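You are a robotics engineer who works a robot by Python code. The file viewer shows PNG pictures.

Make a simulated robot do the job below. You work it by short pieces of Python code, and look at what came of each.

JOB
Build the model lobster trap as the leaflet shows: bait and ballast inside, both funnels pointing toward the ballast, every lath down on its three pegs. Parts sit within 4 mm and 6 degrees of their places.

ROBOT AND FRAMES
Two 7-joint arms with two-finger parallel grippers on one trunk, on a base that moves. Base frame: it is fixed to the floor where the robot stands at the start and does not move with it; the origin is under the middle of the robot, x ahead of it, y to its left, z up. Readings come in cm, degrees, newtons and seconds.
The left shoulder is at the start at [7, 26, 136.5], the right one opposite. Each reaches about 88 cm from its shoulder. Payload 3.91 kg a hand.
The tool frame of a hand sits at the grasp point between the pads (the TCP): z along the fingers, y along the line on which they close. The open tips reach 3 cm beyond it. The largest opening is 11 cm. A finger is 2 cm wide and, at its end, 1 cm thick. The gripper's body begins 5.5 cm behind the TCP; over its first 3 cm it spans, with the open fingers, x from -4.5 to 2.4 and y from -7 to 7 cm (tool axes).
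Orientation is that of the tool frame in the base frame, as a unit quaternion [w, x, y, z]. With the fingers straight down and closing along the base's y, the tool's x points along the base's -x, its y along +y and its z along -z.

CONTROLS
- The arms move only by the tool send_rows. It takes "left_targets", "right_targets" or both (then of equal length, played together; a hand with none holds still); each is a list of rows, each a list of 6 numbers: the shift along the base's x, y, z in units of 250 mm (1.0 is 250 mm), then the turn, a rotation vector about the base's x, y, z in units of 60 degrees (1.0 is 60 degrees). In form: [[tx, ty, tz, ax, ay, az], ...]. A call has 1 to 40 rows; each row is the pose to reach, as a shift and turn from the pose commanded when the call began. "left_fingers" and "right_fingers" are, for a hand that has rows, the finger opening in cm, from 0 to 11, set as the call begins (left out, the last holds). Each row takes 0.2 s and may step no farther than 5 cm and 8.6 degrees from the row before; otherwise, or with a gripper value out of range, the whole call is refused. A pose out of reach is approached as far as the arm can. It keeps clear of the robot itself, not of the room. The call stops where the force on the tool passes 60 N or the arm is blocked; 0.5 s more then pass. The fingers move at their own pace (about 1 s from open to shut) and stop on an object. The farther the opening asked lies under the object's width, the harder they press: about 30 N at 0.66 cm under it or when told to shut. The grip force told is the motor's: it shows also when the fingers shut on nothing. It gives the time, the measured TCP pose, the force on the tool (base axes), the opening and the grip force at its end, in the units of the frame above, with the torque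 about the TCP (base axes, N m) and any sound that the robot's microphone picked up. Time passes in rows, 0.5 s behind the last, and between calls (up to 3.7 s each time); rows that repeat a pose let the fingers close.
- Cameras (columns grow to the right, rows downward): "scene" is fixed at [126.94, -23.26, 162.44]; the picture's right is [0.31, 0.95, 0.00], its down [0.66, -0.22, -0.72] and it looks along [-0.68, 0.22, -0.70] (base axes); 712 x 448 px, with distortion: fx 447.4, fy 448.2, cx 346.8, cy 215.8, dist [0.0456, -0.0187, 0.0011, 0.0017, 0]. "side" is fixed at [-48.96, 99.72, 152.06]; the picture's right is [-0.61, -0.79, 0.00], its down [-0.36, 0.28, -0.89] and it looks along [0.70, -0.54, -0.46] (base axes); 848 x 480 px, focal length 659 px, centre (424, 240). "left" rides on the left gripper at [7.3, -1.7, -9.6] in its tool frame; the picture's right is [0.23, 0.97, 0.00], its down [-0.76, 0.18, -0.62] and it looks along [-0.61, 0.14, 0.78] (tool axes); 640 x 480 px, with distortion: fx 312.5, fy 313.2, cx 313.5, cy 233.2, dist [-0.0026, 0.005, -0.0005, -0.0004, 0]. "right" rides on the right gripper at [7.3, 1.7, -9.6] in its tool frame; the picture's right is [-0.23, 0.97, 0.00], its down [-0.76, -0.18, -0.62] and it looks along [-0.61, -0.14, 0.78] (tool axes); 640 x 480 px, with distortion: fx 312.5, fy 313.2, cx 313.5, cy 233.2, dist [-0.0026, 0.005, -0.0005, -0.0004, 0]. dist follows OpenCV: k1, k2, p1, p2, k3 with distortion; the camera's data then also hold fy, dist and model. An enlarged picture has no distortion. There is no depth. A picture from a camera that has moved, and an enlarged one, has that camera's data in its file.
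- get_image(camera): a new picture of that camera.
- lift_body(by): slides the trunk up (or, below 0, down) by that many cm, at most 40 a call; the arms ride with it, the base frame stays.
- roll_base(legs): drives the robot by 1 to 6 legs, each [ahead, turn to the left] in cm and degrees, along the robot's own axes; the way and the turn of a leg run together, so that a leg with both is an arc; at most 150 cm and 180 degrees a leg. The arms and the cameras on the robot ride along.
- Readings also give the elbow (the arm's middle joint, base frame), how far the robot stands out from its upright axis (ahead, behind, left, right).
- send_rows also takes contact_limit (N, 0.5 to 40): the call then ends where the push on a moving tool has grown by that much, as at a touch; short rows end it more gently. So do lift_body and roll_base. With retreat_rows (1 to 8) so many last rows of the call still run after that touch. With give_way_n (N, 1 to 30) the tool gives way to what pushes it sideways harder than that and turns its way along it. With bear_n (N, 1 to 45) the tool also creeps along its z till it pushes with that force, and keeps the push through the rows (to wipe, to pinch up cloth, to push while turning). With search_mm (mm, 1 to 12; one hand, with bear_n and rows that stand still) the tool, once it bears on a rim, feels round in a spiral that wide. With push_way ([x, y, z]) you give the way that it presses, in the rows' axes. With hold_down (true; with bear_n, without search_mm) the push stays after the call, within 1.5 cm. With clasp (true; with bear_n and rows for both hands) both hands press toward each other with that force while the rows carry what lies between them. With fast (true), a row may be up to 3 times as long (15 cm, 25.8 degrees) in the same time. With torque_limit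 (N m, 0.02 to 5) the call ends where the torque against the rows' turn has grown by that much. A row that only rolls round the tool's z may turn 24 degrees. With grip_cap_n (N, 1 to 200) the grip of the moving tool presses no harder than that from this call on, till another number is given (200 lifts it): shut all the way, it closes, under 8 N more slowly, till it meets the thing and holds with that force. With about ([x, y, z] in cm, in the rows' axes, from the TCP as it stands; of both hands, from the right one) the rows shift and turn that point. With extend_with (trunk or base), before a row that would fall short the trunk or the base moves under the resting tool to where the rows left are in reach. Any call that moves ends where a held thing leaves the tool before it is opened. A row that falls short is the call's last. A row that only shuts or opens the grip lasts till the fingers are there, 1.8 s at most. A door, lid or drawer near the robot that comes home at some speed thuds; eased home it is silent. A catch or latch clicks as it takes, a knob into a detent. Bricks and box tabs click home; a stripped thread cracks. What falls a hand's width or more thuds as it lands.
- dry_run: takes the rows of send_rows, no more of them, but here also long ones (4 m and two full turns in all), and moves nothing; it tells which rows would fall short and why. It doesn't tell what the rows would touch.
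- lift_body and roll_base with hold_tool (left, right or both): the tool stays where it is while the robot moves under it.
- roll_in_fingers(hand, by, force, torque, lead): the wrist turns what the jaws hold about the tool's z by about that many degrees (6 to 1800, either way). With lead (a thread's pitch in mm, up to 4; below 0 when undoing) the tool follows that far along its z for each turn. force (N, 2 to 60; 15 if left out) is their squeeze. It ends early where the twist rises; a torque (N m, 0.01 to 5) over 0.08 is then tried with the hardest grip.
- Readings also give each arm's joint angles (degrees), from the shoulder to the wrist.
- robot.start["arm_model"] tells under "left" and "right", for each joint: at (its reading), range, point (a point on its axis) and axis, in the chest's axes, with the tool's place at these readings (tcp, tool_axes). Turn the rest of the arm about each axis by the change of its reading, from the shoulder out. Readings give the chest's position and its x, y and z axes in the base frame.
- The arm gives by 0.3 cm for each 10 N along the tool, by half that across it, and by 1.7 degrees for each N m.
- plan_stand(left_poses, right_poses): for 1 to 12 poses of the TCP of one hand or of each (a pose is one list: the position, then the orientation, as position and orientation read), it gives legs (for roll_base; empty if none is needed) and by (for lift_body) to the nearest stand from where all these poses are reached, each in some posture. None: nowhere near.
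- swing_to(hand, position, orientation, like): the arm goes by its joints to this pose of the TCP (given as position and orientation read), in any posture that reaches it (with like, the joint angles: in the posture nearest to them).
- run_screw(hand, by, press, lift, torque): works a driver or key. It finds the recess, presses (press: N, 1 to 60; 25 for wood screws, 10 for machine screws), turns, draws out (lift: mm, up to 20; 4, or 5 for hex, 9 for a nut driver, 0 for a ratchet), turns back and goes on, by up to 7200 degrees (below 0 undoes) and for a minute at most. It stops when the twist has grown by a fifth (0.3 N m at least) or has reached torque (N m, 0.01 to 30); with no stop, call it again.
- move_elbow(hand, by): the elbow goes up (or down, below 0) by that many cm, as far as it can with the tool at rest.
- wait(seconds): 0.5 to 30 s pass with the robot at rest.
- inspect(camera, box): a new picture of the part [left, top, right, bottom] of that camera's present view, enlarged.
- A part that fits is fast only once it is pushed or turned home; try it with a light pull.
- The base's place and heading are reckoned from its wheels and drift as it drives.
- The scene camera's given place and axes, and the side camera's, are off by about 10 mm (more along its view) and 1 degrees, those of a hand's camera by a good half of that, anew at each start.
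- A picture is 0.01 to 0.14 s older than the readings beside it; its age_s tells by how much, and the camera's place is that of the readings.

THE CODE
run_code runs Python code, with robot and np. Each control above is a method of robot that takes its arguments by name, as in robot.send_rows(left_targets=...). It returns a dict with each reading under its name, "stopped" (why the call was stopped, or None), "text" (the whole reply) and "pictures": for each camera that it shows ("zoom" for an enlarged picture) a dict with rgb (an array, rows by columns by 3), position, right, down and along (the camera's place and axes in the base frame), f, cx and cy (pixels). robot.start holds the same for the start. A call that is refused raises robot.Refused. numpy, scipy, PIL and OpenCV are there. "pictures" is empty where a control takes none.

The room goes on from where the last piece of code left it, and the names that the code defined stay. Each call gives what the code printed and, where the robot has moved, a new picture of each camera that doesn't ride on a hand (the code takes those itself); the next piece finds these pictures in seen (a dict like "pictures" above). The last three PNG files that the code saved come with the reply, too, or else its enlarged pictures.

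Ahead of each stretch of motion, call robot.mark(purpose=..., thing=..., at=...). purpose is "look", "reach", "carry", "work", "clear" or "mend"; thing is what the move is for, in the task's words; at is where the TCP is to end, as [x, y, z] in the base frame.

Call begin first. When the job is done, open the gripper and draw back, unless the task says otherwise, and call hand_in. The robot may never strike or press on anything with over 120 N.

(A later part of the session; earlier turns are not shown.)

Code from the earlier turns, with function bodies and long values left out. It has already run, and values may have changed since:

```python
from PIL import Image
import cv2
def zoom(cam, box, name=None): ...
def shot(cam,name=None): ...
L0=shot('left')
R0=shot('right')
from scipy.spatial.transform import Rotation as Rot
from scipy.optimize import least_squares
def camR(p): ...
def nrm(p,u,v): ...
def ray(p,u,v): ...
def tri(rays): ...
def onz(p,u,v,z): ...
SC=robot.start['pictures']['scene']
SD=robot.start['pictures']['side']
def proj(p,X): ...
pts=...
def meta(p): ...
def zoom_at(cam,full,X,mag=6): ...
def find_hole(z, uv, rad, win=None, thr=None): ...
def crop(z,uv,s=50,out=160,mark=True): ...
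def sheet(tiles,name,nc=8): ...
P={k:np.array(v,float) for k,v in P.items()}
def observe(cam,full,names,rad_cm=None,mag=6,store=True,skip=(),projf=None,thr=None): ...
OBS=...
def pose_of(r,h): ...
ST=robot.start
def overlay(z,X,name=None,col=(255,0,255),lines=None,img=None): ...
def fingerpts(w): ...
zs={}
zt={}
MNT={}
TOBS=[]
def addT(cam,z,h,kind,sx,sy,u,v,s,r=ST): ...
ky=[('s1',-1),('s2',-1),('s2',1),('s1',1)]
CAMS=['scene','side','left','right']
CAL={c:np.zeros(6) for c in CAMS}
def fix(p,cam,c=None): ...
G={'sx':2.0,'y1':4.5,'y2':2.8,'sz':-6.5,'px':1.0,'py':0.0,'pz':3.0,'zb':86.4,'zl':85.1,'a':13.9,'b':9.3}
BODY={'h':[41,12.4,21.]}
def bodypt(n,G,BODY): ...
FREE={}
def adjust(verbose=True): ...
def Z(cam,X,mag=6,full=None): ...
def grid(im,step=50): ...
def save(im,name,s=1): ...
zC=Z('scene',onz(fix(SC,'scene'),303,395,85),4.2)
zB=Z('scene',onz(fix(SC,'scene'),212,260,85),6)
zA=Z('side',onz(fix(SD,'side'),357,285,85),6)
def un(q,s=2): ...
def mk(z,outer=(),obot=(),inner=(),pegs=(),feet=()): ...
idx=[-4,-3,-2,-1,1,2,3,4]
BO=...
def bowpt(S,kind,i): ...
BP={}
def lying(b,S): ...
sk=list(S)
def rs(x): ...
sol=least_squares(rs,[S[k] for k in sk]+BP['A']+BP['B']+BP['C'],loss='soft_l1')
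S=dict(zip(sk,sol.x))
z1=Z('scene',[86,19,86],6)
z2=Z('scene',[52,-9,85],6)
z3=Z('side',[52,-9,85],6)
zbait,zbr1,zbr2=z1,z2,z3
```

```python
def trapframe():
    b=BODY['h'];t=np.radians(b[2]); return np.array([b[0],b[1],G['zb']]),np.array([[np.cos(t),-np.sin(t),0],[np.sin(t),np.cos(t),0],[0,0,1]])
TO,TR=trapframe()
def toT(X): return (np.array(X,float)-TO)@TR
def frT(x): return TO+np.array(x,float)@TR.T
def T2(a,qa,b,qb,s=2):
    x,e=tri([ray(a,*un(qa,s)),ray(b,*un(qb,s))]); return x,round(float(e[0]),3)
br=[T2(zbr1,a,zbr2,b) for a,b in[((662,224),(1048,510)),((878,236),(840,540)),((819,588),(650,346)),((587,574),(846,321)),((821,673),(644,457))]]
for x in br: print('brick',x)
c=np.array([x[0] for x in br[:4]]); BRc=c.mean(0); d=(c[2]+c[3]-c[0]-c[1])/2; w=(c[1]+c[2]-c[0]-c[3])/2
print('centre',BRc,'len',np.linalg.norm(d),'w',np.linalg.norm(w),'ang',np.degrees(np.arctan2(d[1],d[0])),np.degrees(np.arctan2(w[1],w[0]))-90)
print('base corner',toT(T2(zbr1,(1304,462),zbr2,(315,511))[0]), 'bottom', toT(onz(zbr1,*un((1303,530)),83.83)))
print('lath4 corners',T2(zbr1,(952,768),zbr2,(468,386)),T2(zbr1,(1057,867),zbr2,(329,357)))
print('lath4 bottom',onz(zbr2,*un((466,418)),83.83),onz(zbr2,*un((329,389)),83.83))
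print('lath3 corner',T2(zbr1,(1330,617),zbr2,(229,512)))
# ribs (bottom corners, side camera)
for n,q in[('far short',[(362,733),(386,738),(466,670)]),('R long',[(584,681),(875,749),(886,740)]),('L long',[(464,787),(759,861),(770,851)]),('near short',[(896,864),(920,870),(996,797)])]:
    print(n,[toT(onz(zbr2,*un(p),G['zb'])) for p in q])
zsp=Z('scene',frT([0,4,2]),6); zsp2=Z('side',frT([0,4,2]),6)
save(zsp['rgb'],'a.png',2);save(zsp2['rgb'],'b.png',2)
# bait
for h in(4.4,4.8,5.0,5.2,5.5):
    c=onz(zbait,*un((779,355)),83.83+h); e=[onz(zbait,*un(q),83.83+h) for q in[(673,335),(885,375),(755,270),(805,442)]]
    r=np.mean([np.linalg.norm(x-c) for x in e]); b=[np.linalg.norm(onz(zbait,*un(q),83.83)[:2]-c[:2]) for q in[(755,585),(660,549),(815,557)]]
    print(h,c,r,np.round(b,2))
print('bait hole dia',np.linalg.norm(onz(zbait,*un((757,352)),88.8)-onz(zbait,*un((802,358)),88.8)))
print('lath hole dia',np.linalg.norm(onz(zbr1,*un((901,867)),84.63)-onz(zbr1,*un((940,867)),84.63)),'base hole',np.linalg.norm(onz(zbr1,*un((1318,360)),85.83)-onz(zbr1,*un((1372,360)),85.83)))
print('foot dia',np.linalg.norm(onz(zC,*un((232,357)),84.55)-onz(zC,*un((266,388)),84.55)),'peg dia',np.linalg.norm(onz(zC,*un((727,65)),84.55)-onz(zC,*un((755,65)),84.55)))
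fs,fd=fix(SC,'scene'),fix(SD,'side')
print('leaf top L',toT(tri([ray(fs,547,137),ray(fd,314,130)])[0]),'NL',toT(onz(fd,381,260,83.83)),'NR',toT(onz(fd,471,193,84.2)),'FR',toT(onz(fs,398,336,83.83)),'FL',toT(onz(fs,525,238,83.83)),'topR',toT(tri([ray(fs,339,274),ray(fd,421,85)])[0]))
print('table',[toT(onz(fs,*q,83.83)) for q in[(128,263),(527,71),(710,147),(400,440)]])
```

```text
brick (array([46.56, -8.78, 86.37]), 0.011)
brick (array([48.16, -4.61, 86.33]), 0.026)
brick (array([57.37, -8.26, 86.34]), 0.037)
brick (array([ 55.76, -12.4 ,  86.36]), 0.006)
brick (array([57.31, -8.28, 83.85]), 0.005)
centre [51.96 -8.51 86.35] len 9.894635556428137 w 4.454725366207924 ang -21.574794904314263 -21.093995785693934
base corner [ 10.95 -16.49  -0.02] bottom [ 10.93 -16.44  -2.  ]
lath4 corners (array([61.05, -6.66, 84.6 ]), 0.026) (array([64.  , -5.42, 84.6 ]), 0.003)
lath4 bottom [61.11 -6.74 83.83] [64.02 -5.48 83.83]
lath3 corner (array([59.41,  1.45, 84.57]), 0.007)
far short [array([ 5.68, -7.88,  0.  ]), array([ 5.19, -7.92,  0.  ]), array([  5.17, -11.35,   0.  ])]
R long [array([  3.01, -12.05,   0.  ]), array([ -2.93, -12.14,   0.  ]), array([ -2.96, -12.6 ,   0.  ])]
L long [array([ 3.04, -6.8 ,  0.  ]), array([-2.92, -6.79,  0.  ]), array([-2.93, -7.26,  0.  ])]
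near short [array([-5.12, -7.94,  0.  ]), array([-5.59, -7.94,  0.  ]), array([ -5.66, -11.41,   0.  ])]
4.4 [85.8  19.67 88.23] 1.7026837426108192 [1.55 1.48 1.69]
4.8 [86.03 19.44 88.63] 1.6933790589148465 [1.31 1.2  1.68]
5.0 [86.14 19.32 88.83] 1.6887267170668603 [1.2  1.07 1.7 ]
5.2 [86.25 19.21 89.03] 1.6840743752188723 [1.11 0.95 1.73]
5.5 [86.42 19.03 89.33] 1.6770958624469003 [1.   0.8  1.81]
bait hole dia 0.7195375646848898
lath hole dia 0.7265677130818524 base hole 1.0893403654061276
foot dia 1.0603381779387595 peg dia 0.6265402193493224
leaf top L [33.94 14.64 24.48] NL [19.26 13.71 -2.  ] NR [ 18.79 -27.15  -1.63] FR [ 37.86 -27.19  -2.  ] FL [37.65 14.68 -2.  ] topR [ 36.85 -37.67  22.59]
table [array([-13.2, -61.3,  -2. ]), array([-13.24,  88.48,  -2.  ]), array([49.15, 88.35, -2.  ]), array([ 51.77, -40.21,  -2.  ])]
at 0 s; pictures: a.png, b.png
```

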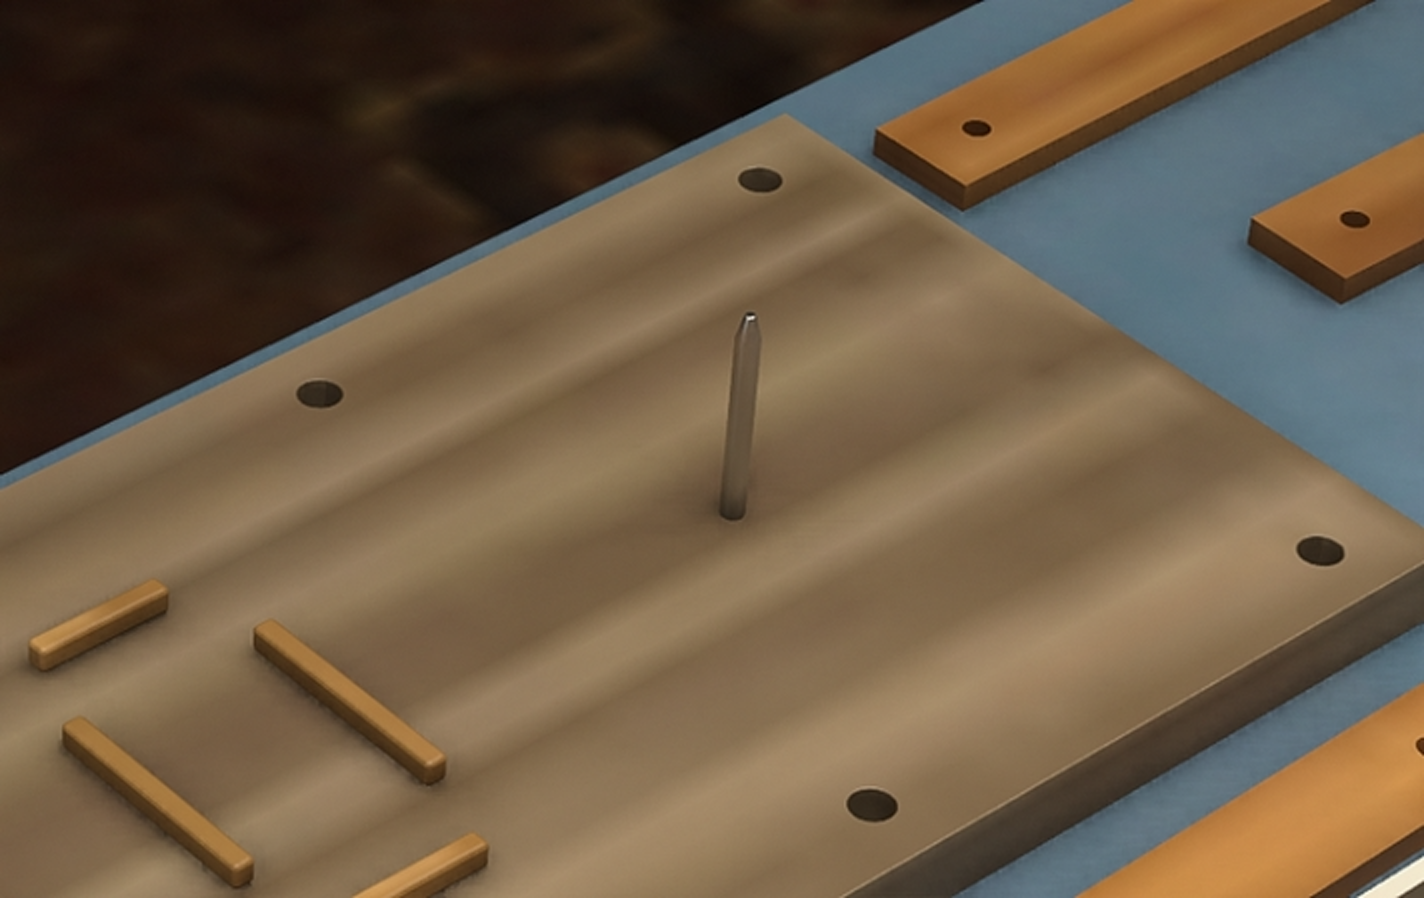

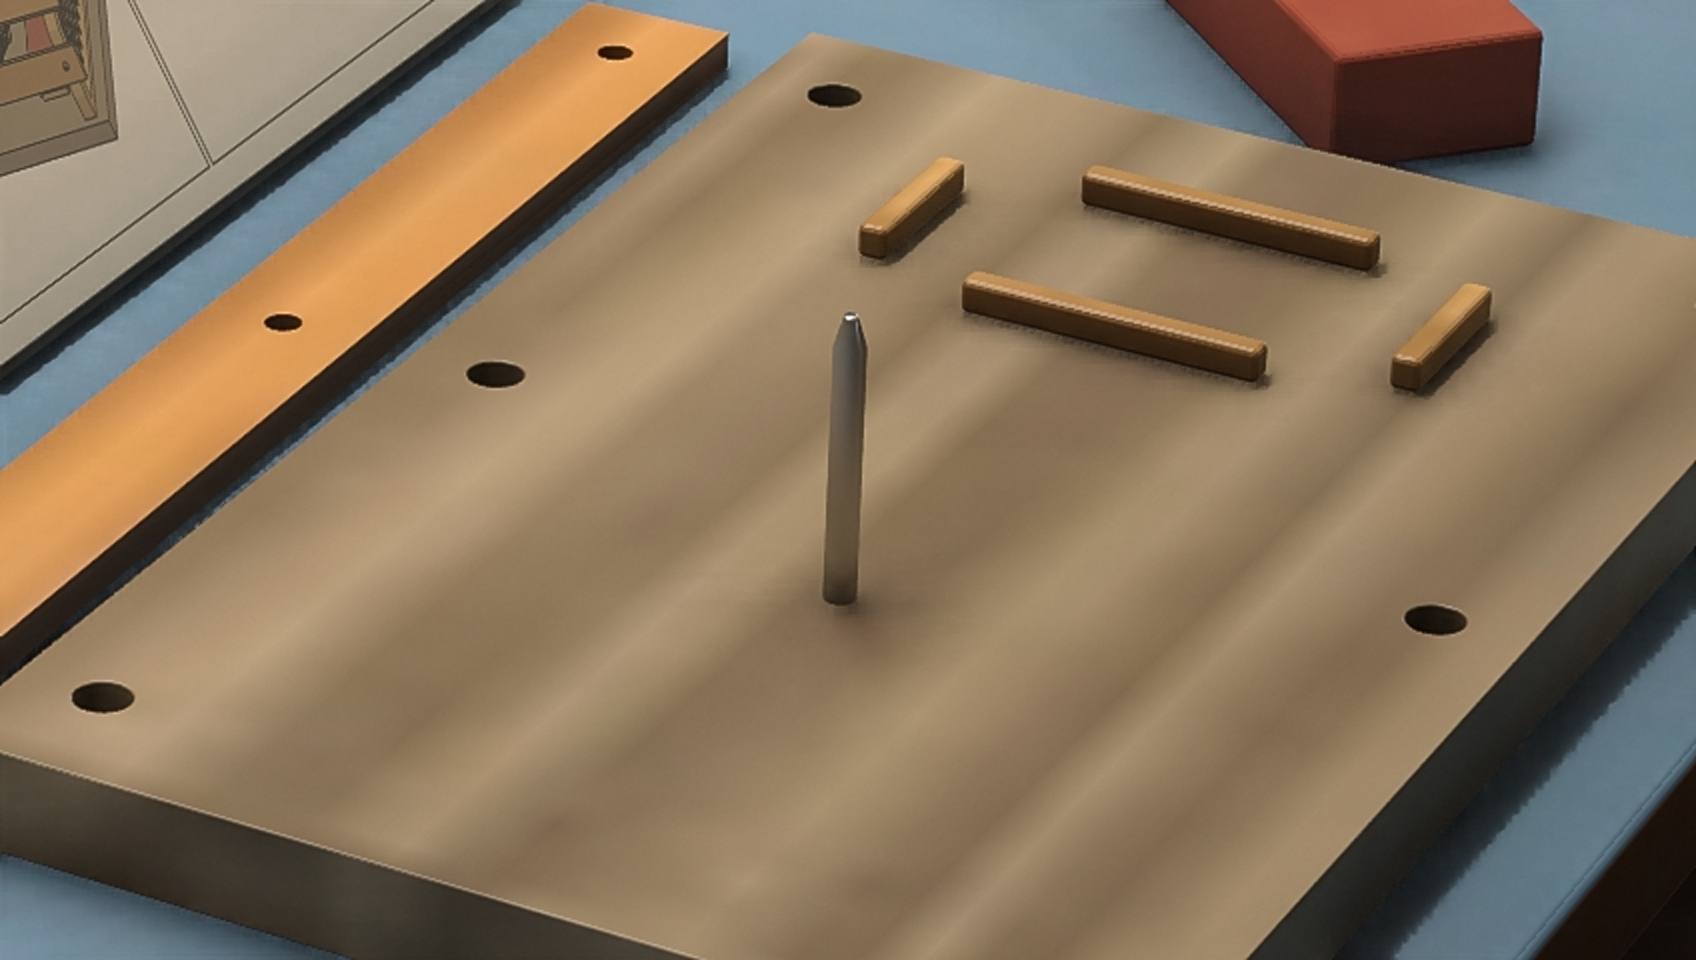

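```python
sp,e=T2(zsp,(750,315),zsp2,(851,316)); print('spike tip',sp,toT(sp),e)
for h in(3.9,4.0,4.1,4.2):
    c=onz(zbait,*un((779,355)),83.83+h); b=[np.linalg.norm(onz(zbait,*un(q),83.83)[:2]-c[:2]) for q in[(755,585),(660,549),(815,557),(625,480)]]
    print(h,c,toT(c),np.round(b,2))
r=robot.dry_run(right_targets=[[0.4,1.0,-0.5,0,0,0],[1.7,2.5,-1.0,0,0,0]])
print(r)
r=robot.plan_stand(right_poses=[[85.6,19.9,88,0,0,1,0]])
print(r)
z1=zoom('scene',[180,0,420,210],'a.png'); z2=zoom('side',[480,0,848,480],'b.png')
zl=zoom('scene',[320,120,600,350],'c.png')
```

```text
spike tip [38.45 17.36 91.34] [-0.01  4.52  5.51] 0.003
3.9 [85.52 19.96 87.73] [ 44.71 -10.43   1.9 ] [1.89 1.84 1.78 1.73]
4.0 [85.58 19.9  87.83] [ 44.74 -10.51   2.  ] [1.82 1.77 1.76 1.7 ]
4.1 [85.63 19.84 87.93] [ 44.77 -10.58   2.1 ] [1.75 1.69 1.74 1.68]
4.2 [85.69 19.78 88.03] [ 44.8  -10.65   2.2 ] [1.68 1.62 1.72 1.65]
{'stopped': None, 'text': 'right hand would fall short: row 1, 2 (row 1: joint 1, 2 at its end (1 is at the shoulder); short by 13.5 cm and 0.0 degrees; no clear posture reaches the last pose from here; with extend_with the robot looks for a place from which the rows are in reach)', 'right hand would fall short': 'row 1, 2 (row 1: joint 1, 2 at its end (1 is at the shoulder); short by 13.5 cm and 0.0 degrees; no clear posture reaches the last pose from here; with extend_with the robot looks for a place from which the rows are in reach)', 'pictures': {}}
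{'stopped': None, 'text': 'legs: [[0.0, 45.0], [31.82, 0.0], [0.0, -30.0]]\nby: -20.0', 'legs': [[0.0, 45.0], [31.82, 0.0], [0.0, -30.0]], 'by': -20.0, 'pictures': {}}
at 0 s; pictures: scene, side, a.png, b.png, c.png
```

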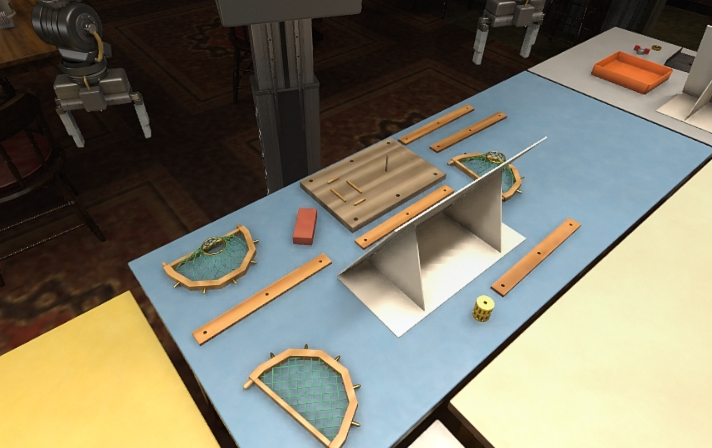

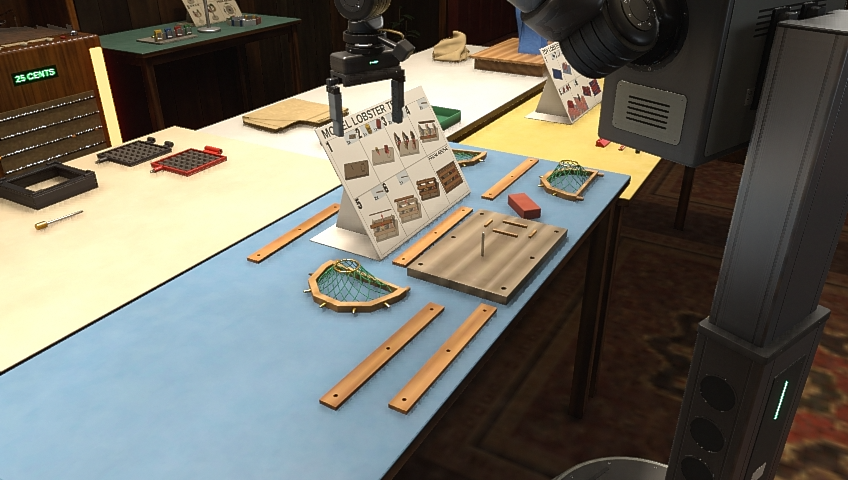

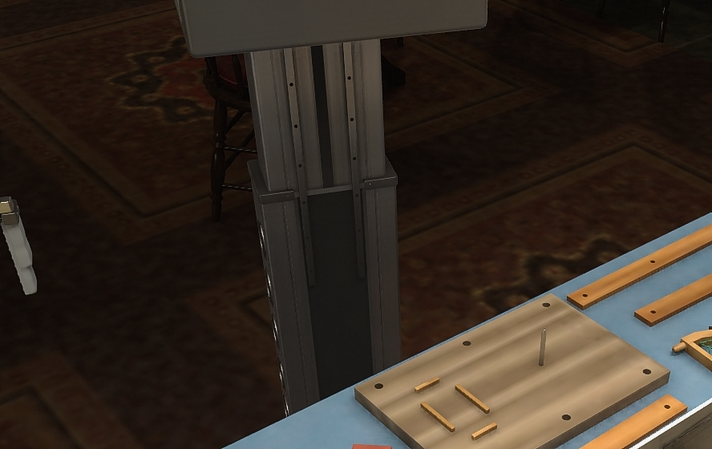

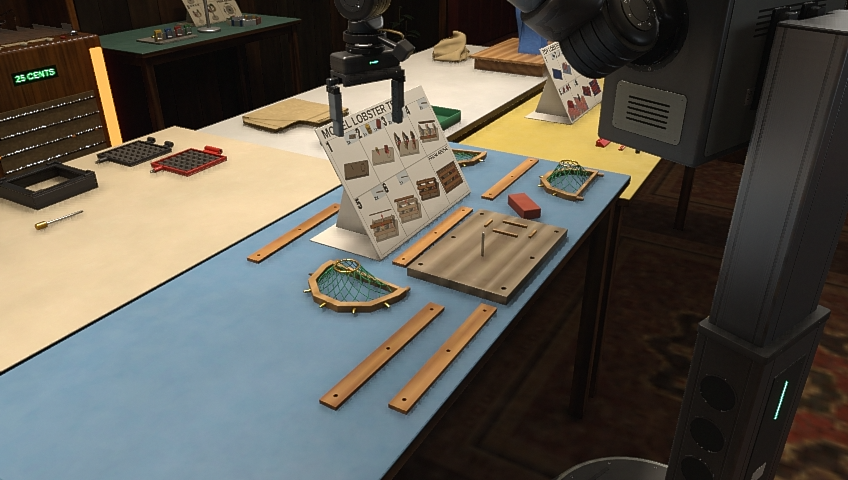

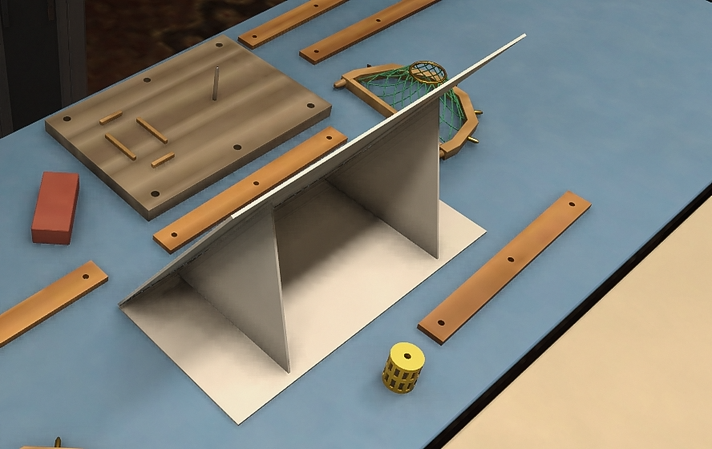

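```python
z1f=fix(z1,'scene'); zlf=fix(zl,'scene')
print('chest FL bottom',tri([ray(z1f,487,27),ray(fd,599,138)]))
print('col cap FL',tri([ray(z1f,397,178),ray(fd,698,322)]))
x=tri([ray(z1f,487,27),ray(fd,599,138)])[0]; print('chest FR',onz(z1f,190,55,x[2]),'chest RL',onz(fd,693,167,x[2]))
x=tri([ray(z1f,397,178),ray(fd,698,322)])[0]; print('cap FR',onz(z1f,262,197,x[2]),'cap RL',onz(fd,780,352,x[2]))
for zz in(20,25,30,35): print('base rim',zz,[onz(fd,*q,zz) for q in[(553,479),(600,461),(660,461)]])
print('leaf topR',toT(onz(zlf,233,216,110.3)),'topL',toT(onz(zlf,526,35,110.3)))
print('ribs',toT(onz(zlf,289,372,84.1)),toT(onz(zlf,439,259,84.1)))
print('table leg',toT(onz(fd,577,417,0)))
AM=robot.start['arm_model']
def rodr(a,t):
    K=np.array([[0,-a[2],a[1]],[a[2],0,-a[0]],[-a[1],a[0],0]]); return np.eye(3)+np.sin(t)*K+(1-np.cos(t))*K@K
ARM={}
for h in('left','right'):
    m=AM[h]; ax=np.array(m['axis'],float); ax/=np.linalg.norm(ax,axis=1)[:,None]
    ARM[h]=dict(q0=np.array(m['at']),lo=np.array(m['range'])[:,0],hi=np.array(m['range'])[:,1],pt=np.array(m['point'],float),ax=ax,tcp=np.array(m['tcp'],float),R=np.array(m['tool_axes'],float).T)
    u,s,vt=np.linalg.svd(ARM[h]['R']);ARM[h]['R']=u@vt
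def fk(h,q):
    a=ARM[h]; R=np.eye(3); t=np.zeros(3); pts=np.zeros((7,3)); axs=np.zeros((7,3)); d=np.radians(np.array(q)-a['q0'])
    for i in range(7):
        pts[i]=R@a['pt'][i]+t; axs[i]=R@a['ax'][i]
        Ri=rodr(a['ax'][i],d[i]); t=t+R@(a['pt'][i]-Ri@a['pt'][i]); R=R@Ri
    return R@a['tcp']+t,R@a['R'],pts,axs
for h in ARM:
    p,R,pts_,axs=fk(h,np.zeros(7)); print(h,p,'\n',R.T,'\n',pts_,'\n',axs)
import os; print(os.cpu_count())
import time
```

```text
chest FL bottom (array([ 12.53,  17.78, 118.26]), [np.float64(0.11116709550519342), np.float64(0.11116709550515752)])
col cap FL (array([-5.91, 10.46, 90.27]), [np.float64(0.14011713873270518), np.float64(0.14011713873269688)])
chest FR [ 11.76 -17.6  118.26] chest RL [ -3.73  17.24 118.26]
cap FR [ -5.65 -10.16  90.27] cap RL [-18.14   7.63  90.27]
base rim 20 [array([26.86,  0.23, 20.  ]), array([ 23.44, -14.11,  20.  ]), array([ 13.76, -26.6 ,  20.  ])]
base rim 25 [array([23.96,  4.02, 25.  ]), array([20.67, -9.77, 25.  ]), array([ 11.35, -21.79,  25.  ])]
base rim 30 [array([21.06,  7.81, 30.  ]), array([17.89, -5.43, 30.  ]), array([  8.94, -16.98,  30.  ])]
base rim 35 [array([18.15, 11.61, 35.  ]), array([15.12, -1.1 , 35.  ]), array([  6.54, -12.17,  35.  ])]
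leaf topR [ 34.06 -27.32  24.47] topL [34.   14.51 24.47]
ribs [ 37.1  -19.04  -1.73] [37.19  6.25 -1.73]
table leg [ -9.23 -54.33 -85.83]
left [  7.    26.02 -87.8 ] 
 [[-1. -0. -0.]
 [-0.  1. -0.]
 [ 0. -0. -1.]] 
 [[  6.98  18.78   0.01]
 [  6.98  26.02   0.01]
 [  6.98  26.01 -11.34]
 [ 10.09  26.02 -37.83]
 [  6.99  26.02 -61.04]
 [  7.    26.01 -68.8 ]
 [  7.    26.01 -74.3 ]] 
 [[ 0. -1.  0.]
 [ 1.  0.  0.]
 [-0.  0.  1.]
 [ 0. -1.  0.]
 [ 1.  0.  0.]
 [ 0. -1.  0.]
 [-0.  0.  1.]]
right [  6.99 -26.02 -87.8 ] 
 [[-1.  0. -0.]
 [ 0.  1. -0.]
 [ 0. -0. -1.]] 
 [[  6.98 -18.78   0.01]
 [  6.98 -26.01   0.01]
 [  6.98 -26.   -11.34]
 [ 10.08 -26.01 -37.83]
 [  6.98 -26.01 -61.04]
 [  6.99 -26.01 -68.8 ]
 [  6.99 -26.02 -74.3 ]] 
 [[ 0. -1.  0.]
 [-1.  0. -0.]
 [ 0. -0. -1.]
 [-0. -1.  0.]
 [-1.  0. -0.]
 [-0. -1.  0.]
 [ 0. -0. -1.]]
2
at 0 s; pictures: none, as the robot has not moved
```

```python
lib = r'''
import numpy as np
from scipy.spatial.transform import Rotation as Rot
LO=np.array([-66,-23,-147,2,-84,-115,-172.]);HI=np.array([170,147,147,144,84,115,172.])
SH=np.array([6.98,26.02,0]);E0=np.array([3.1,0,-37.83]);F0=np.array([-3.1,0,-23.21]);G0=np.array([0,0,-7.76]);R0=np.diag([-1.,1,-1]);MM=np.diag([1.,-1,1])
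def Rax(i,a):
    a=np.asarray(a,float);c,s=np.cos(a),np.sin(a);R=np.zeros(a.shape+(3,3));j,k=(i+1)%3,(i+2)%3
    R[...,i,i]=1;R[...,j,j]=c;R[...,k,k]=c;R[...,j,k]=-s;R[...,k,j]=s;return R
def fkv(h,Q):
    q=np.radians(np.atleast_2d(Q))
    R3=Rax(1,-q[:,0])@Rax(0,q[:,1])@Rax(2,q[:,2]);el=SH+R3@E0
    R4=R3@Rax(1,-q[:,3]);w5=el+R4@F0
    R5=R4@Rax(0,q[:,4]);w6=w5+R5@G0
    R7=R5@Rax(1,-q[:,5])@Rax(2,q[:,6]);p=w6+R7@np.array([0,0,-19.]);R=R7@R0
    sh=np.broadcast_to(SH,el.shape)
    if h=='right': return p@MM,MM@R@MM,sh@MM,el@MM,w5@MM,w6@MM
    return p,R,sh,el,w5,w6
_q4=np.radians(np.linspace(-15.0,179,800)); _vec=F0+np.einsum('nji,j->ni',Rax(1,-_q4),E0); _d=np.linalg.norm(_vec,axis=1)
_i=np.argmax(_d); _q4b,_db,_vxb=_q4[_i:],_d[_i:],_vec[_i:,0]
def ikall(h,p,R,n7=86,margin=0):
    if h=='right': p=MM@p;R=MM@R@MM
    R7=R@R0;w6=p-R7@np.array([0,0,-19.])
    q7=np.radians(np.linspace(-172,172,n7));q6=np.radians(np.linspace(-115,115,47))
    R6=R7@Rax(2,-q7); s=np.einsum('nji,j->ni',R6,w6-SH)
    def f(s,q6):
        c,sn=np.cos(q6),np.sin(q6)
        # vector shoulder->w5 in frame 5
        x=c*s[...,0]-sn*s[...,2]; z=sn*s[...,0]+c*s[...,2]+7.76; y=s[...,1]+0*x
        d=np.sqrt(x*x+y*y+z*z)
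        return x-np.interp(-d,-_db,_vxb),d,x,y,z
    F,d,*_=f(s[:,None,:],q6[None,:])
    i,j=np.nonzero(F[:,:-1]*F[:,1:]<0)
    if len(i)==0: return np.zeros((0,7))
    a,b=q6[j],q6[j+1];fa=F[i,j];S_=s[i]
    for _ in range(14):
        m=(a+b)/2;fm=f(S_,m)[0];k=fa*fm<=0;b=np.where(k,m,b);a=np.where(k,a,m);fa=np.where(k,fa,fm)
    m=(a+b)/2;fm,d,x,y,z=f(S_,m);q4=np.interp(-d,-_db,_q4b)
    vz=(F0+np.einsum('nji,j->ni',Rax(1,-q4),E0))[:,2]
    q5=np.arctan2(-y*np.sign(-vz),-z*np.sign(-vz))
    R3=R6[i]@Rax(1,m)@Rax(0,-q5)@Rax(1,q4)
    s2=-R3[:,1,2];q2=np.arcsin(np.clip(s2,-1,1));q1=-np.arctan2(R3[:,0,2],R3[:,2,2]);q3=np.arctan2(R3[:,1,0],R3[:,1,1])
    Q=np.degrees(np.c_[q1,q2,q3,q4,q5,m,q7[i]])[d<_db[0]]
    Q2=Q.copy();Q2[:,0]+=180;Q2[:,1]=180-Q2[:,1];Q2[:,2]+=180
    Q=np.vstack([Q,Q2]);Q=(Q+180)%360-180
    mg=np.minimum(Q-LO,HI-Q).min(1)
    return Q[mg>=margin]
def jmargin(Q): return np.minimum(Q-LO,HI-Q).min(-1)
def sdbox(X,c,R,hs):
    q=np.abs((X-c)@R)-hs
    return np.linalg.norm(np.maximum(q,0),axis=-1)+np.minimum(q.max(-1),0)
def boxpts(lo,hi,step=1.2):
    g=[np.linspace(a,b,max(2,int(np.ceil((b-a)/step))+1)) for a,b in zip(lo,hi)]
    X=np.stack(np.meshgrid(*g,indexing='ij'),-1).reshape(-1,3)
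    return X[((X==lo)|(X==hi)).any(1)]
def gripboxes(w):
    B=[([-2.4,-6.0,-13],[2.4,6.0,-5.5]),([-4.5,-2,-11],[-2.4,2,-5.5]),([5.8,-3.2,-11.1],[8.8,3.2,-8.1])]
    for s in(-1,1):
        B.append(([-1,min(s*w/2,s*(w/2+1)),0],[1,max(s*w/2,s*(w/2+1)),3]))
        B.append(([-1,min(s*w/2,s*(w/2+1.5)),-7],[1,max(s*w/2,s*(w/2+1.5)),0]))
    return [(np.array(a,float),np.array(b,float)) for a,b in B]
def grippts(w,fingers=True): return np.vstack([boxpts(a,b) for a,b in gripboxes(w)[:7 if fingers else 3]])
def armspheres(h,Q):
    p,R,sh,el,w5,w6=fkv(h,Q);C=[];r=[]
    for t in(0.35,0.55,0.75,0.9,1): C.append(sh+(el-sh)*t);r.append(6.5)
    for t in(0.25,0.5,0.75,1): C.append(el+(w5-el)*t);r.append(5.5)
    for t in(0.5,1): C.append(w5+(w6-w5)*t);r.append(5)
    C.append(w6+R[:,:,2]*4);r.append(4.2)
    return np.stack(C,1),np.array(r)
def selfclear(C,r):
    I=np.eye(3)
    d1=sdbox(C,np.array([4,0,-3.]),I,np.array([8.4,17.7,15.]))-r
    d2=sdbox(C,np.array([-12,0,-50.]),I,np.array([6.5,10.4,70.]))-r
    return np.minimum(d1[:,1:].min(1),d2.min(1))
'''
open('kin.py','w').write(lib)
R0pic=R0
exec(lib)
for h in('left','right'):
    q=ARM[h]['q0']; p,R,*_=fkv(h,q); print(p,ARM[h]['tcp'])
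    t=time.time();Q=ikall(h,p[0],R[0]);print(len(Q),time.time()-t)
    pp,RR,*_=fkv(h,Q); print(np.abs(pp-p).max(),np.abs(RR-R).max())
    print(Q[np.argsort(Q[:,6])][::4])
```

```text
[[ 43.79  40.46 -16.93]] [ 43.79  40.47 -16.91]
5 0.0017888545989990234
0.0002646923837232862 8.101700733897932e-16
[[ 130.31   55.81 -127.98  118.89  -76.86   17.2   147.72]
 [ 120.94  -16.12  112.73  119.65   63.72   19.32  167.95]]
[[ 42.71 -42.99 -23.24]] [ 42.72 -42.99 -23.22]
5 0.0011751651763916016
0.00023710399012344396 1.1689867823738709e-15
[[ 121.03   61.36 -126.96  118.64  -75.22    8.12  143.67]
 [ 113.95  -10.73  115.91  119.48   60.37   10.52  163.91]]
at 0 s; pictures: none, as the robot has not moved
```

```python
I3=np.eye(3)
def Rz(d): return Rax(2,np.radians(d))
def Rx(d): return Rax(0,np.radians(d))
def Ry(d): return Rax(1,np.radians(d))
def unit(v): v=np.array(v,float); return v/np.linalg.norm(v)
# all planning in trap axes (u,v,z), z=0 at base top
lf=np.radians(29.6)
def bx(lo,hi): lo=np.array(lo,float);hi=np.array(hi,float); return ((lo+hi)/2,I3,(hi-lo)/2)
OB={'table':bx([-13.2,-61.3,-12],[51.8,88.4,-2]),'far':bx([51.8,-100,-12],[120,150,-0.5]),
 'leaf':(np.array([26.45,-6.4,11.25]),Ry(29.6),np.array([0.3,21,15.3])),
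 'rib1':bx([30,-19.3,-2],[37.2,-18.8,18]),'rib2':bx([30,6,-2],[37.2,6.5,18]),'base':bx([-11,-16.5,-2],[11,16.5,0])}
def bowboxes(p,R,funnel):
    # bow local: X across, Zb up, N normal -> columns of R
    B=[]
    for a in(-72,-36,0,36,72):
        n=np.array([np.sin(np.radians(a)),np.cos(np.radians(a)),0]);t=np.array([n[1],-n[0],0]);Rl=np.c_[t,n,[0,0,1.]]
        c=np.array([0,2.47,0])
        B.append((p+R@(c+n*8.81),R@Rl,np.array([3.0,0.69,0.72])));B.append((p+R@(c+n*10.25),R@Rl,np.array([0.3,0.75,0.3])))
    B.append((p+R@np.array([0,0.4,0]),R,np.array([10,0.4,0.72])))
    for s in(-1,1): B.append((p+R@np.array([s*9.27,1.25,0]),R,np.array([0.72,1.25,0.72])))
    if funnel: B.append((p+R@np.array([0,5.5,2.5]),R,np.array([2.4,2.4,2.2])))
    return B
def bow_lying(k):
    p,R=lying(BP[k],S); return toT(p),TR.T@R
RSTAND=np.c_[[1,0,0],[0,0,1],[0,-1,0]].astype(float)
def bow_final(v,flip=False): return np.array([0,v,0.]),(RSTAND if not flip else Rz(180)@RSTAND)
def lath_lying(k):
    b=BODY[k]; return toT([b[0],b[1],G['zl']-0.4]),TR.T@Rz(b[2])   # local x width, y length, z normal
def lath_final(a):
    R=Ry(a); return np.array([0,0,2.47])+R@[0,0,9.9],R
def toolR(back,close,roll=1):
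    z=-unit(back); y=unit(close-z*np.dot(close,z))*roll; return np.c_[np.cross(y,z),y,z]
def tipdrop(alpha): a=np.radians(abs(alpha)); return 3*np.cos(a)+1*np.sin(a)
def lath_grasp(alpha,roll,off=0):
    a=np.radians(alpha); back=np.array([0,np.sin(a),np.cos(a)]); R=toolR(back,np.array([1.,0,0]),roll)
    # lowest finger corner 0.1 above the table, near the grasp point
    corner=np.array([0,off,-0.3]); t=np.array([0,np.cos(a),-np.sin(a)])*np.sign(alpha)
    return corner+3*back-t*1.0,R
def bow_grasp(phi,alpha,roll,off):
    n=np.array([np.sin(np.radians(phi)),np.cos(np.radians(phi)),0]);t=np.array([n[1],-n[0],0])*(-1 if phi>0 else 1)
    a=np.radians(alpha); back=np.cos(a)*np.array([0,0,1.])+np.sin(a)*t; R=toolR(back,n,roll)
    corner=np.array([0,2.47,0])+n*8.81+t*off+[0,0,-0.6]; tt=(np.cos(a)*t-np.sin(a)*np.array([0,0,1.]))*np.sign(alpha)
    return corner+3*back-tt*1.0,R
def comp(a,b): return a[0]+a[1]@b[0],a[1]@b[1]
def inv(a): return -a[1].T@a[0],a[1].T
def chest(st): # stand: u,v,heading,shoulder z (trap)
    return np.array([st[0],st[1],st[3]]),Rz(st[2])
def clear_pts(X,obs):
    return np.min([sdbox(X,*b) for b in obs],axis=0)
def evalpose(h,pose,st,obs,n7=200):
    c=chest(st); p,R=comp(inv(c),pose); Q=ikall(h,p,R,n7)
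    if len(Q)==0: return Q,np.zeros(0),np.zeros(0)
    C,r=armspheres(h,Q); sc=selfclear(C,r); W=C@c[1].T+c[0]
    cl=(clear_pts(W,obs)-r).min(1)
    return Q,jmargin(Q),np.minimum(cl,sc)
def score(h,pose,st,obs,n7=200):
    Q,m,cl=evalpose(h,pose,st,obs,n7)
    if len(Q)==0: return -9,None
    m=np.minimum(m,(Q[:,3]-12))
    s=np.minimum(m/4,cl); i=np.argmax(s); return s[i],Q[i]
def gripclear(pose,w,obs,fingers=False):
    return clear_pts(grippts(w,fingers)@pose[1].T+pose[0],obs).min()
BASEOB=list(OB.values())
ST0=[*toT([0,0,0])[:2],-BODY['h'][2],136.4-G['zb']];print(ST0)
BAIT=toT([85.66,19.81,83.83]); BRK=(toT([51.96,-8.51,83.83]),TR.T@Rz(-21.4))
# bait: tool tilt and azimuth search over stands
for st in([-15,0,0,45],[-20,-2,0,40],[-24,-4,20,40],[-20,-8,0,35],[-28,-4,30,35],[-18,-3,10,45],[-24,-4,10,35]):
    out=[]
    for al in(0,20,35,50,65):
        best=(-9,)
        for az in(-60,-90,-110,-130):
            back=Rz(az)@Ry(al)@[0,0,1.];cl=Rz(az)@[0,1.,0]
            for roll in(1,-1):
                pose=(BAIT+[0,0,2.6]+back*1.5,toolR(back,cl,roll))
                s,q=score('right',pose,st,BASEOB); s=min(s,gripclear(pose,5,BASEOB)+1)
                if s>best[0]: best=(round(s,1),al,az,roll,None if q is None else np.round(q))
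        out.append(best)
    print(st);[print('   ',o) for o in out if o[0]>0]
```

```text
[np.float64(-42.14665741689163), np.float64(2.55916355380151), np.float64(-21.642195333028845), np.float64(50.570004660526365)]
[-15, 0, 0, 45]
    (np.float64(3.7), 0, -60, 1, array([  82.,    4., -114.,   58.,  -65.,    5., -153.]))
    (np.float64(3.9), 20, -60, -1, array([  85.,    7., -129.,   55.,  -43.,   34.,   30.]))
    (np.float64(1.9), 35, -90, -1, array([ 84., -14., 138.,  56.,  71.,  -3., 131.]))
    (np.float64(1.5), 50, -90, 1, array([  57.,   23.,  -69.,   54.,  -59.,   20., -160.]))
    (np.float64(2.5), 65, -90, 1, array([  68.,   24., -128.,   54.,   21.,   47., -106.]))
[-20, -2, 0, 40]
    (np.float64(1.5), 0, -60, 1, array([  84.,   -7., -116.,   33.,  -70.,   18., -165.]))
    (np.float64(1.0), 20, -90, -1, array([ 89., -19., 137.,  47.,  65.,  13., 146.]))
    (np.float64(0.4), 50, -110, 1, array([  55.,   26.,  -61.,   68.,  -50.,    1., -137.]))
    (np.float64(2.5), 65, -90, 1, array([  72.,   19., -128.,   45.,   23.,   52.,  -98.]))
[-24, -4, 20, 40]
    (np.float64(3.2), 0, -130, -1, array([  88.,   25., -115.,   63.,  -66.,   10.,  101.]))
    (np.float64(3.5), 20, -60, 1, array([  92.,   28., -132.,   62.,  -41.,   37., -144.]))
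    (np.float64(1.4), 35, -90, -1, array([ 91.,   5., 139.,  63.,  73.,  -0., 129.]))
    (np.float64(2.4), 50, -90, 1, array([  51.,   42.,  -48.,   60.,  -66.,   15., -156.]))
    (np.float64(2.5), 65, -90, 1, array([  73.,   44., -130.,   62.,   27.,   43.,  -99.]))
[-20, -8, 0, 35]
    (np.float64(2.3), 50, -90, 1, array([  68.,   13.,  -65.,   46.,  -66.,   16., -155.]))
    (np.float64(2.5), 65, -90, 1, array([  79.,   17., -127.,   56.,   17.,   44.,  -98.]))
[-28, -4, 30, 35]
    (np.float64(2.8), 0, -60, 1, array([  96.,   39., -119.,   70.,  -67.,   13., -148.]))
    (np.float64(2.8), 20, -60, 1, array([ 100.,   42., -135.,   67.,  -44.,   39., -146.]))
    (np.float64(1.0), 35, -90, 1, array([ 99.,  18., 139.,  69.,  73.,   7., -56.]))
    (np.float64(2.3), 50, -90, 1, array([  47.,   55.,  -40.,   66.,  -67.,   18., -151.]))
    (np.float64(2.5), 65, -90, 1, array([  44.,   58.,  -48.,   63.,  -51.,   38., -150.]))
[-18, -3, 10, 45]
    (np.float64(4.0), 0, -130, 1, array([  82.,   13., -113.,   62.,  -64.,    5.,  -79.]))
    (np.float64(4.5), 20, -60, 1, array([  85.,   17., -126.,   60.,  -44.,   31., -148.]))
    (np.float64(2.7), 35, -60, 1, array([  83.,   18., -136.,   53.,  -21.,   50., -139.]))
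    (np.float64(2.6), 50, -90, 1, array([  50.,   31.,  -55.,   58.,  -62.,   13., -160.]))
    (np.float64(2.5), 65, -90, 1, array([  68.,   33., -129.,   59.,   25.,   42., -105.]))
[-24, -4, 10, 35]
    (np.float64(1.3), 0, -60, 1, array([  92.,    6., -119.,   46.,  -70.,   21., -156.]))
    (np.float64(1.0), 20, -90, -1, array([ 94., -13., 130.,  53.,  71.,   9., 148.]))
    (np.float64(1.5), 50, -90, -1, array([ 67.,  29., -65.,  52., -65.,  22.,  27.]))
    (np.float64(2.5), 65, -90, 1, array([  80.,   32., -131.,   57.,   25.,   46.,  -94.]))
at 0 s; pictures: none, as the robot has not moved
```

```python
baitF=[bx([-1.7,2.8,0],[1.7,6.2,4.2]),bx([-.3,4.2,0],[.3,4.8,5.5])]; brickF=[bx([-5,-11.95,0],[5,-7.45,2.5])]
BF={'A':bow_final(14),'B':bow_final(0),'C':bow_final(-14)}
bowF={k:bowboxes(*BF[k],k!='C') for k in BF}
stands=[[-18,-3,10],[-24,-4,20],[-16,-2,0],[-30,-2,0],[-42.1,2.6,-21.6]]
def bowsearch(k,h,st,obs,flip=False,zs=(32,40,48,56),top=4):
    out=[]
    fin=bow_final(BF[k][0][1],flip)
    for phi,als in((0,(0,-25,25)),(36,(0,30,50)),(-36,(0,30,50)),(72,(20,35,50)),(-72,(20,35,50))):
        for al in als:
            for roll in(1,-1):
                g=bow_grasp(phi,al,roll,1.45)
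                a=comp(bow_lying(k),g);b=comp(fin,g)
                gc=min(gripclear(a,2.5,BASEOB),gripclear(b,2.5,obs))
                if gc<0.7: continue
                best=None
                for z in zs:
                    s1,q1=score(h,a,st+[z],BASEOB,120)
                    if s1<0: continue
                    s2,q2=score(h,b,st+[z],obs,120)
                    if best is None or min(s1,s2)>best[0]: best=(round(min(s1,s2),1),phi,al,roll,z,round(gc,1),q1,q2)
                if best and best[0]>0.5: out.append(best)
    out.sort(key=lambda o:-o[0])
    for o in out[:top]: print('    ',[float(x) for x in o[:6]],np.round(o[6]).astype(int),np.round(o[7]).astype(int))
t=time.time()
for st in stands[:4]:
    print(st)
    for k,h,obs,fl in(('A','left',BASEOB+baitF+brickF,0),('A','right',BASEOB+baitF+brickF,0),('B','right',BASEOB+baitF+brickF+bowF['A'],0),('C','right',BASEOB+baitF+brickF+bowF['A']+bowF['B'],0)):
        print('  ',k,h,fl); bowsearch(k,h,st,obs,fl)
print(time.time()-t)
```

```text
[-18, -3, 10]
   A left 0
     [1.5, -36.0, 50.0, -1.0, 32.0, 1.3] [  97   35 -131   90  -72   53  -25] [  98  -17 -107  126  -78   58  106]
     [1.0, -36.0, 50.0, 1.0, 32.0, 2.9] [  99   34 -135   91  -67   55  158] [ 105  -19 -113  126  -67   59  -74]
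   A right 0
   B right 0
     [7.3, -36.0, 30.0, -1.0, 56.0, 3.9] [ 12  75 -72 102 -41   3 -16] [  -5   33  -48  115  -53   -1 -114]
     [7.0, -36.0, 50.0, -1.0, 56.0, 1.3] [  41   68 -112   83  -35   38  -19] [ 26  33 -79 116 -51  -2 -94]
     [6.2, 72.0, 35.0, -1.0, 56.0, 2.7] [  49   67 -118   97  -59  -11  111] [-23  16 -20 118 -46 -29 -16]
     [6.1, 0.0, 0.0, -1.0, 56.0, 2.8] [-33  71 -24 114 -38 -36  13] [  16   41 -100  108   19   21  -74]
   C right 0
     [8.3, 0.0, 0.0, 1.0, 56.0, 7.3] [  63   50 -107   73  -49   -6  111] [  9  58 -95 107  16  39 106]
     [8.3, 0.0, 0.0, -1.0, 56.0, 7.3] [  64   50 -109   73  -48   -5  -68] [ -4  57 -73 107   1  39 -79]
     [8.3, 0.0, -25.0, 1.0, 56.0, 6.6] [ 38  62 -81  89 -23 -25  94] [-31  48 -51 109  13  35  97]
     [8.3, 0.0, -25.0, -1.0, 56.0, 6.4] [ 45  62 -93  90 -19 -24 -82] [-23  51 -66 109  25  35 -79]
[-24, -4, 20]
   A left 0
   A right 0
   B right 0
     [7.3, -36.0, 30.0, -1.0, 56.0, 3.9] [ -3  78 -62 100 -33   9 -13] [  -5   38  -45  115  -45    3 -111]
     [7.1, -36.0, 50.0, -1.0, 56.0, 1.3] [ 24  72 -94  79 -34  42 -19] [ 24  40 -71 115 -48   2 -94]
     [6.7, 72.0, 35.0, -1.0, 56.0, 2.7] [  44   72 -116   94  -53   -5  111] [-21  21 -18 117 -39 -26 -10]
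     [6.1, 0.0, 0.0, -1.0, 56.0, 2.8] [-28  80 -43 112 -22 -30  22] [  9  45 -89 107  20  23 -71]
   C right 0
     [8.3, 0.0, 0.0, 1.0, 56.0, 7.3] [  58   57 -101   67  -49   -2  108] [  18   58 -113  104   42   38  117]
     [8.3, 0.0, 0.0, -1.0, 56.0, 7.3] [  59   57 -103   67  -48   -1  -71] [  12   59 -104  105   36   39  -65]
     [8.3, 0.0, -25.0, 1.0, 56.0, 6.6] [ 13  64 -48  84 -28 -23  88] [-21  52 -71 108  41  33 108]
     [8.3, 0.0, -25.0, -1.0, 56.0, 6.4] [ 31  68 -77  85 -20 -20 -82] [-27  51 -61 108  34  34 -74]
[-16, -2, 0]
   A left 0
     [2.6, -36.0, 50.0, -1.0, 40.0, 1.3] [  83   52 -123   96  -69   39  -22] [  85  -13 -118  127  -69   44  117]
     [2.1, -36.0, 50.0, 1.0, 32.0, 2.9] [ 101    1  134  107   64   46 -155] [ 106  -14 -117  135  -46   53  -53]
   A right 0
   B right 0
     [7.7, -36.0, 30.0, -1.0, 56.0, 3.9] [ 37  68 -93 100 -47   3 -16] [   8   33  -65  113  -50    1 -111]
     [7.5, -36.0, 50.0, -1.0, 56.0, 1.3] [  47   60 -110   79  -49   36  -25] [  41   26 -100  114  -41    3  -91]
     [6.1, 0.0, 0.0, -1.0, 56.0, 2.8] [-10  68 -38 112 -50 -37  13] [  25   36 -111  106   18   21  -71]
     [6.0, 0.0, 25.0, -1.0, 56.0, 2.8] [-11  73 -40  99 -40   1   1] [  41   30 -117  100    1   34  -65]
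   C right 0
     [8.3, 0.0, 0.0, -1.0, 56.0, 7.3] [  67   37 -112   67  -51   -3  -71] [  7  55 -79 106  -8  39 -79]
     [8.3, 0.0, -25.0, 1.0, 56.0, 6.6] [ 46  53 -87  85 -27 -25  91] [-28  47 -45 109  -5  34  94]
     [8.3, 0.0, -25.0, -1.0, 56.0, 6.4] [ 36  51 -68  84 -34 -28 -97] [  3  53 -99 108  36  31 -74]
     [8.3, 72.0, 20.0, -1.0, 56.0, 2.4] [ 35  26 -29  54 -46 -65 -62] [ -9  46 -42 106 -34  15 -10]
[-30, -2, 0]
   A left 0
     [1.2, -72.0, 50.0, -1.0, 40.0, 1.3] [  75   59 -109   91  -50   41   10] [  95  -18 -122  127  -74   25  132]
     [1.1, -36.0, 50.0, 1.0, 32.0, 2.9] [  96   29 -143   66  -79   69  137] [ 109  -13 -125  113  -77   63 -100]
     [0.9, -36.0, 50.0, -1.0, 32.0, 1.3] [  96   29 -143   66  -78   69  -42] [ 113  -15 -130  113  -68   65   82]
   A right 0
   B right 0
     [8.9, -36.0, 30.0, -1.0, 56.0, 3.9] [  60   54 -112   80  -49   20  -13] [  47   31 -103  100  -20   22  -94]
     [6.4, 72.0, 50.0, 1.0, 56.0, 1.3] [ 60   4 121  53  58  41  10] [  59   25 -118  110   -4  -34 -140]
     [6.2, -72.0, 35.0, 1.0, 56.0, 2.7] [  65   41 -121   82  -59   17  146] [ 14  31 -62 111 -47 -15  42]
     [6.1, 0.0, 0.0, 1.0, 48.0, 2.8] [  77   66 -120  110  -51  -18 -143] [  46   38 -111  110   17   18  129]
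   C right 0
     [8.5, -72.0, 20.0, 1.0, 56.0, 2.4] [ 35  21 -14  47 -32 -80 -53] [  35   53 -108  106   -2   23   39]
     [8.3, 0.0, -25.0, 1.0, 56.0, 6.6] [  64   32 -110   47  -25    0  100] [ 20  51 -98 102  33  28 123]
     [8.3, 0.0, -25.0, -1.0, 56.0, 6.4] [  64   32 -111   48  -25    1  -79] [  28   49 -111  101   43   26  -53]
     [7.9, -72.0, 20.0, -1.0, 56.0, 5.8] [ 36  21 -15  46 -34 -79 129] [  37   52 -112  106    1   23 -140]
7.724061727523804
at 0 s; pictures: none, as the robot has not moved
```

```python
def pairscore(h,a,b,st,oa,ob,zs=(34,42,50,57),n7=100):
    best=(-9,)
    for z in zs:
        s1,q1=score(h,a,st+[z],oa,n7)
        if s1<=max(best[0],0): continue
        s2,q2=score(h,b,st+[z],ob,n7)
        if min(s1,s2)>best[0]: best=(round(float(min(s1,s2)),1),z,q1,q2)
    return best
obsA=BASEOB+baitF+brickF
optA=[]
for phi,als in((0,(0,)),(36,(30,45,58)),(-36,(30,45,58)),(72,(35,45,58)),(-72,(35,45,58))):
    for al in als:
        for roll in(1,-1):
            g=bow_grasp(phi,al,roll,1.45);a=comp(bow_lying('A'),g);b=comp(BF['A'],g)
            gc=min(gripclear(a,2.5,BASEOB),gripclear(b,2.5,obsA))
            if gc>0.7: optA.append(((phi,al,roll,round(float(gc),1)),a,b))
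optBait=[]
for al,az in((0,-60),(0,-100),(0,-140),(20,-60),(20,-100),(35,-90),(50,-90)):
    back=Rz(az)@Ry(al)@[0,0,1.];cl=Rz(az)@[0,1.,0]
    for roll in(1,-1):
        R=toolR(back,cl,roll); a=(BAIT+[0,0,2.6]+back*1.5,R)
        if gripclear(a,5,BASEOB)>1: optBait.append(((al,az,roll),a,(np.array([0,4.5,2.6])+back*1.5,R)))
obsL=BASEOB+baitF+brickF+bowF['A']+bowF['B']+bowF['C']
def lathopts(k,ang,als=(-58,-45,-30,0,30,45,58),offs=(0,),flips=(0,),obs=None):
    out=[]
    for al in als:
        for roll in(1,-1):
            for off in offs:
              for fl in flips:
                g=lath_grasp(al,roll,off);a=comp(lath_lying(k),g);f=lath_final(ang);b=comp((f[0],f[1]@Rz(180*fl)),g)
                gc=min(gripclear(a,4.5,obs or obsL),gripclear(b,4.5,obs or obsL))
                if gc>0.7: out.append(((al,roll,off,fl,round(float(gc),1)),a,b))
    return out
opt5=lathopts('l5',72,als=(45,52,58),offs=(0,4)); print([o[0] for o in opt5])
def bestopt(h,opts,st,oa,ob,**k):
    r=[(pairscore(h,a,b,st,oa,ob,**k),n) for n,a,b in opts]; r.sort(key=lambda x:-x[0][0]); return r
t=time.time()
for u in(-16,-22,-28):
  for v in(-22,-14,-6):
    for hd in(-15,0,15,30):
        st=[u,v,hd]
        a=bestopt('left',optA,st,BASEOB,obsA)[0]; b=bestopt('right',optBait,st,BASEOB,BASEOB)[0]; c=bestopt('left',opt5,st,obsL,obsL)[0]
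        print(st,'A',a[0][:2],a[1],'| bait',b[0][:2],b[1],'| l5',c[0][:2],c[1])
print(time.time()-t)
```

```text
[]
Traceback (most recent call last):
  File "code21", line 43, in <module>
    a=bestopt('left',optA,st,BASEOB,obsA)[0]; b=bestopt('right',optBait,st,BASEOB,BASEOB)[0]; c=bestopt('left',opt5,st,obsL,obsL)[0]
                                                                                                ~~~~~~~~~~~~~~~~~~~~~~~~~~~~~~~~~^^^
IndexError: list index out of range
at 0 s; pictures: none, as the robot has not moved
```

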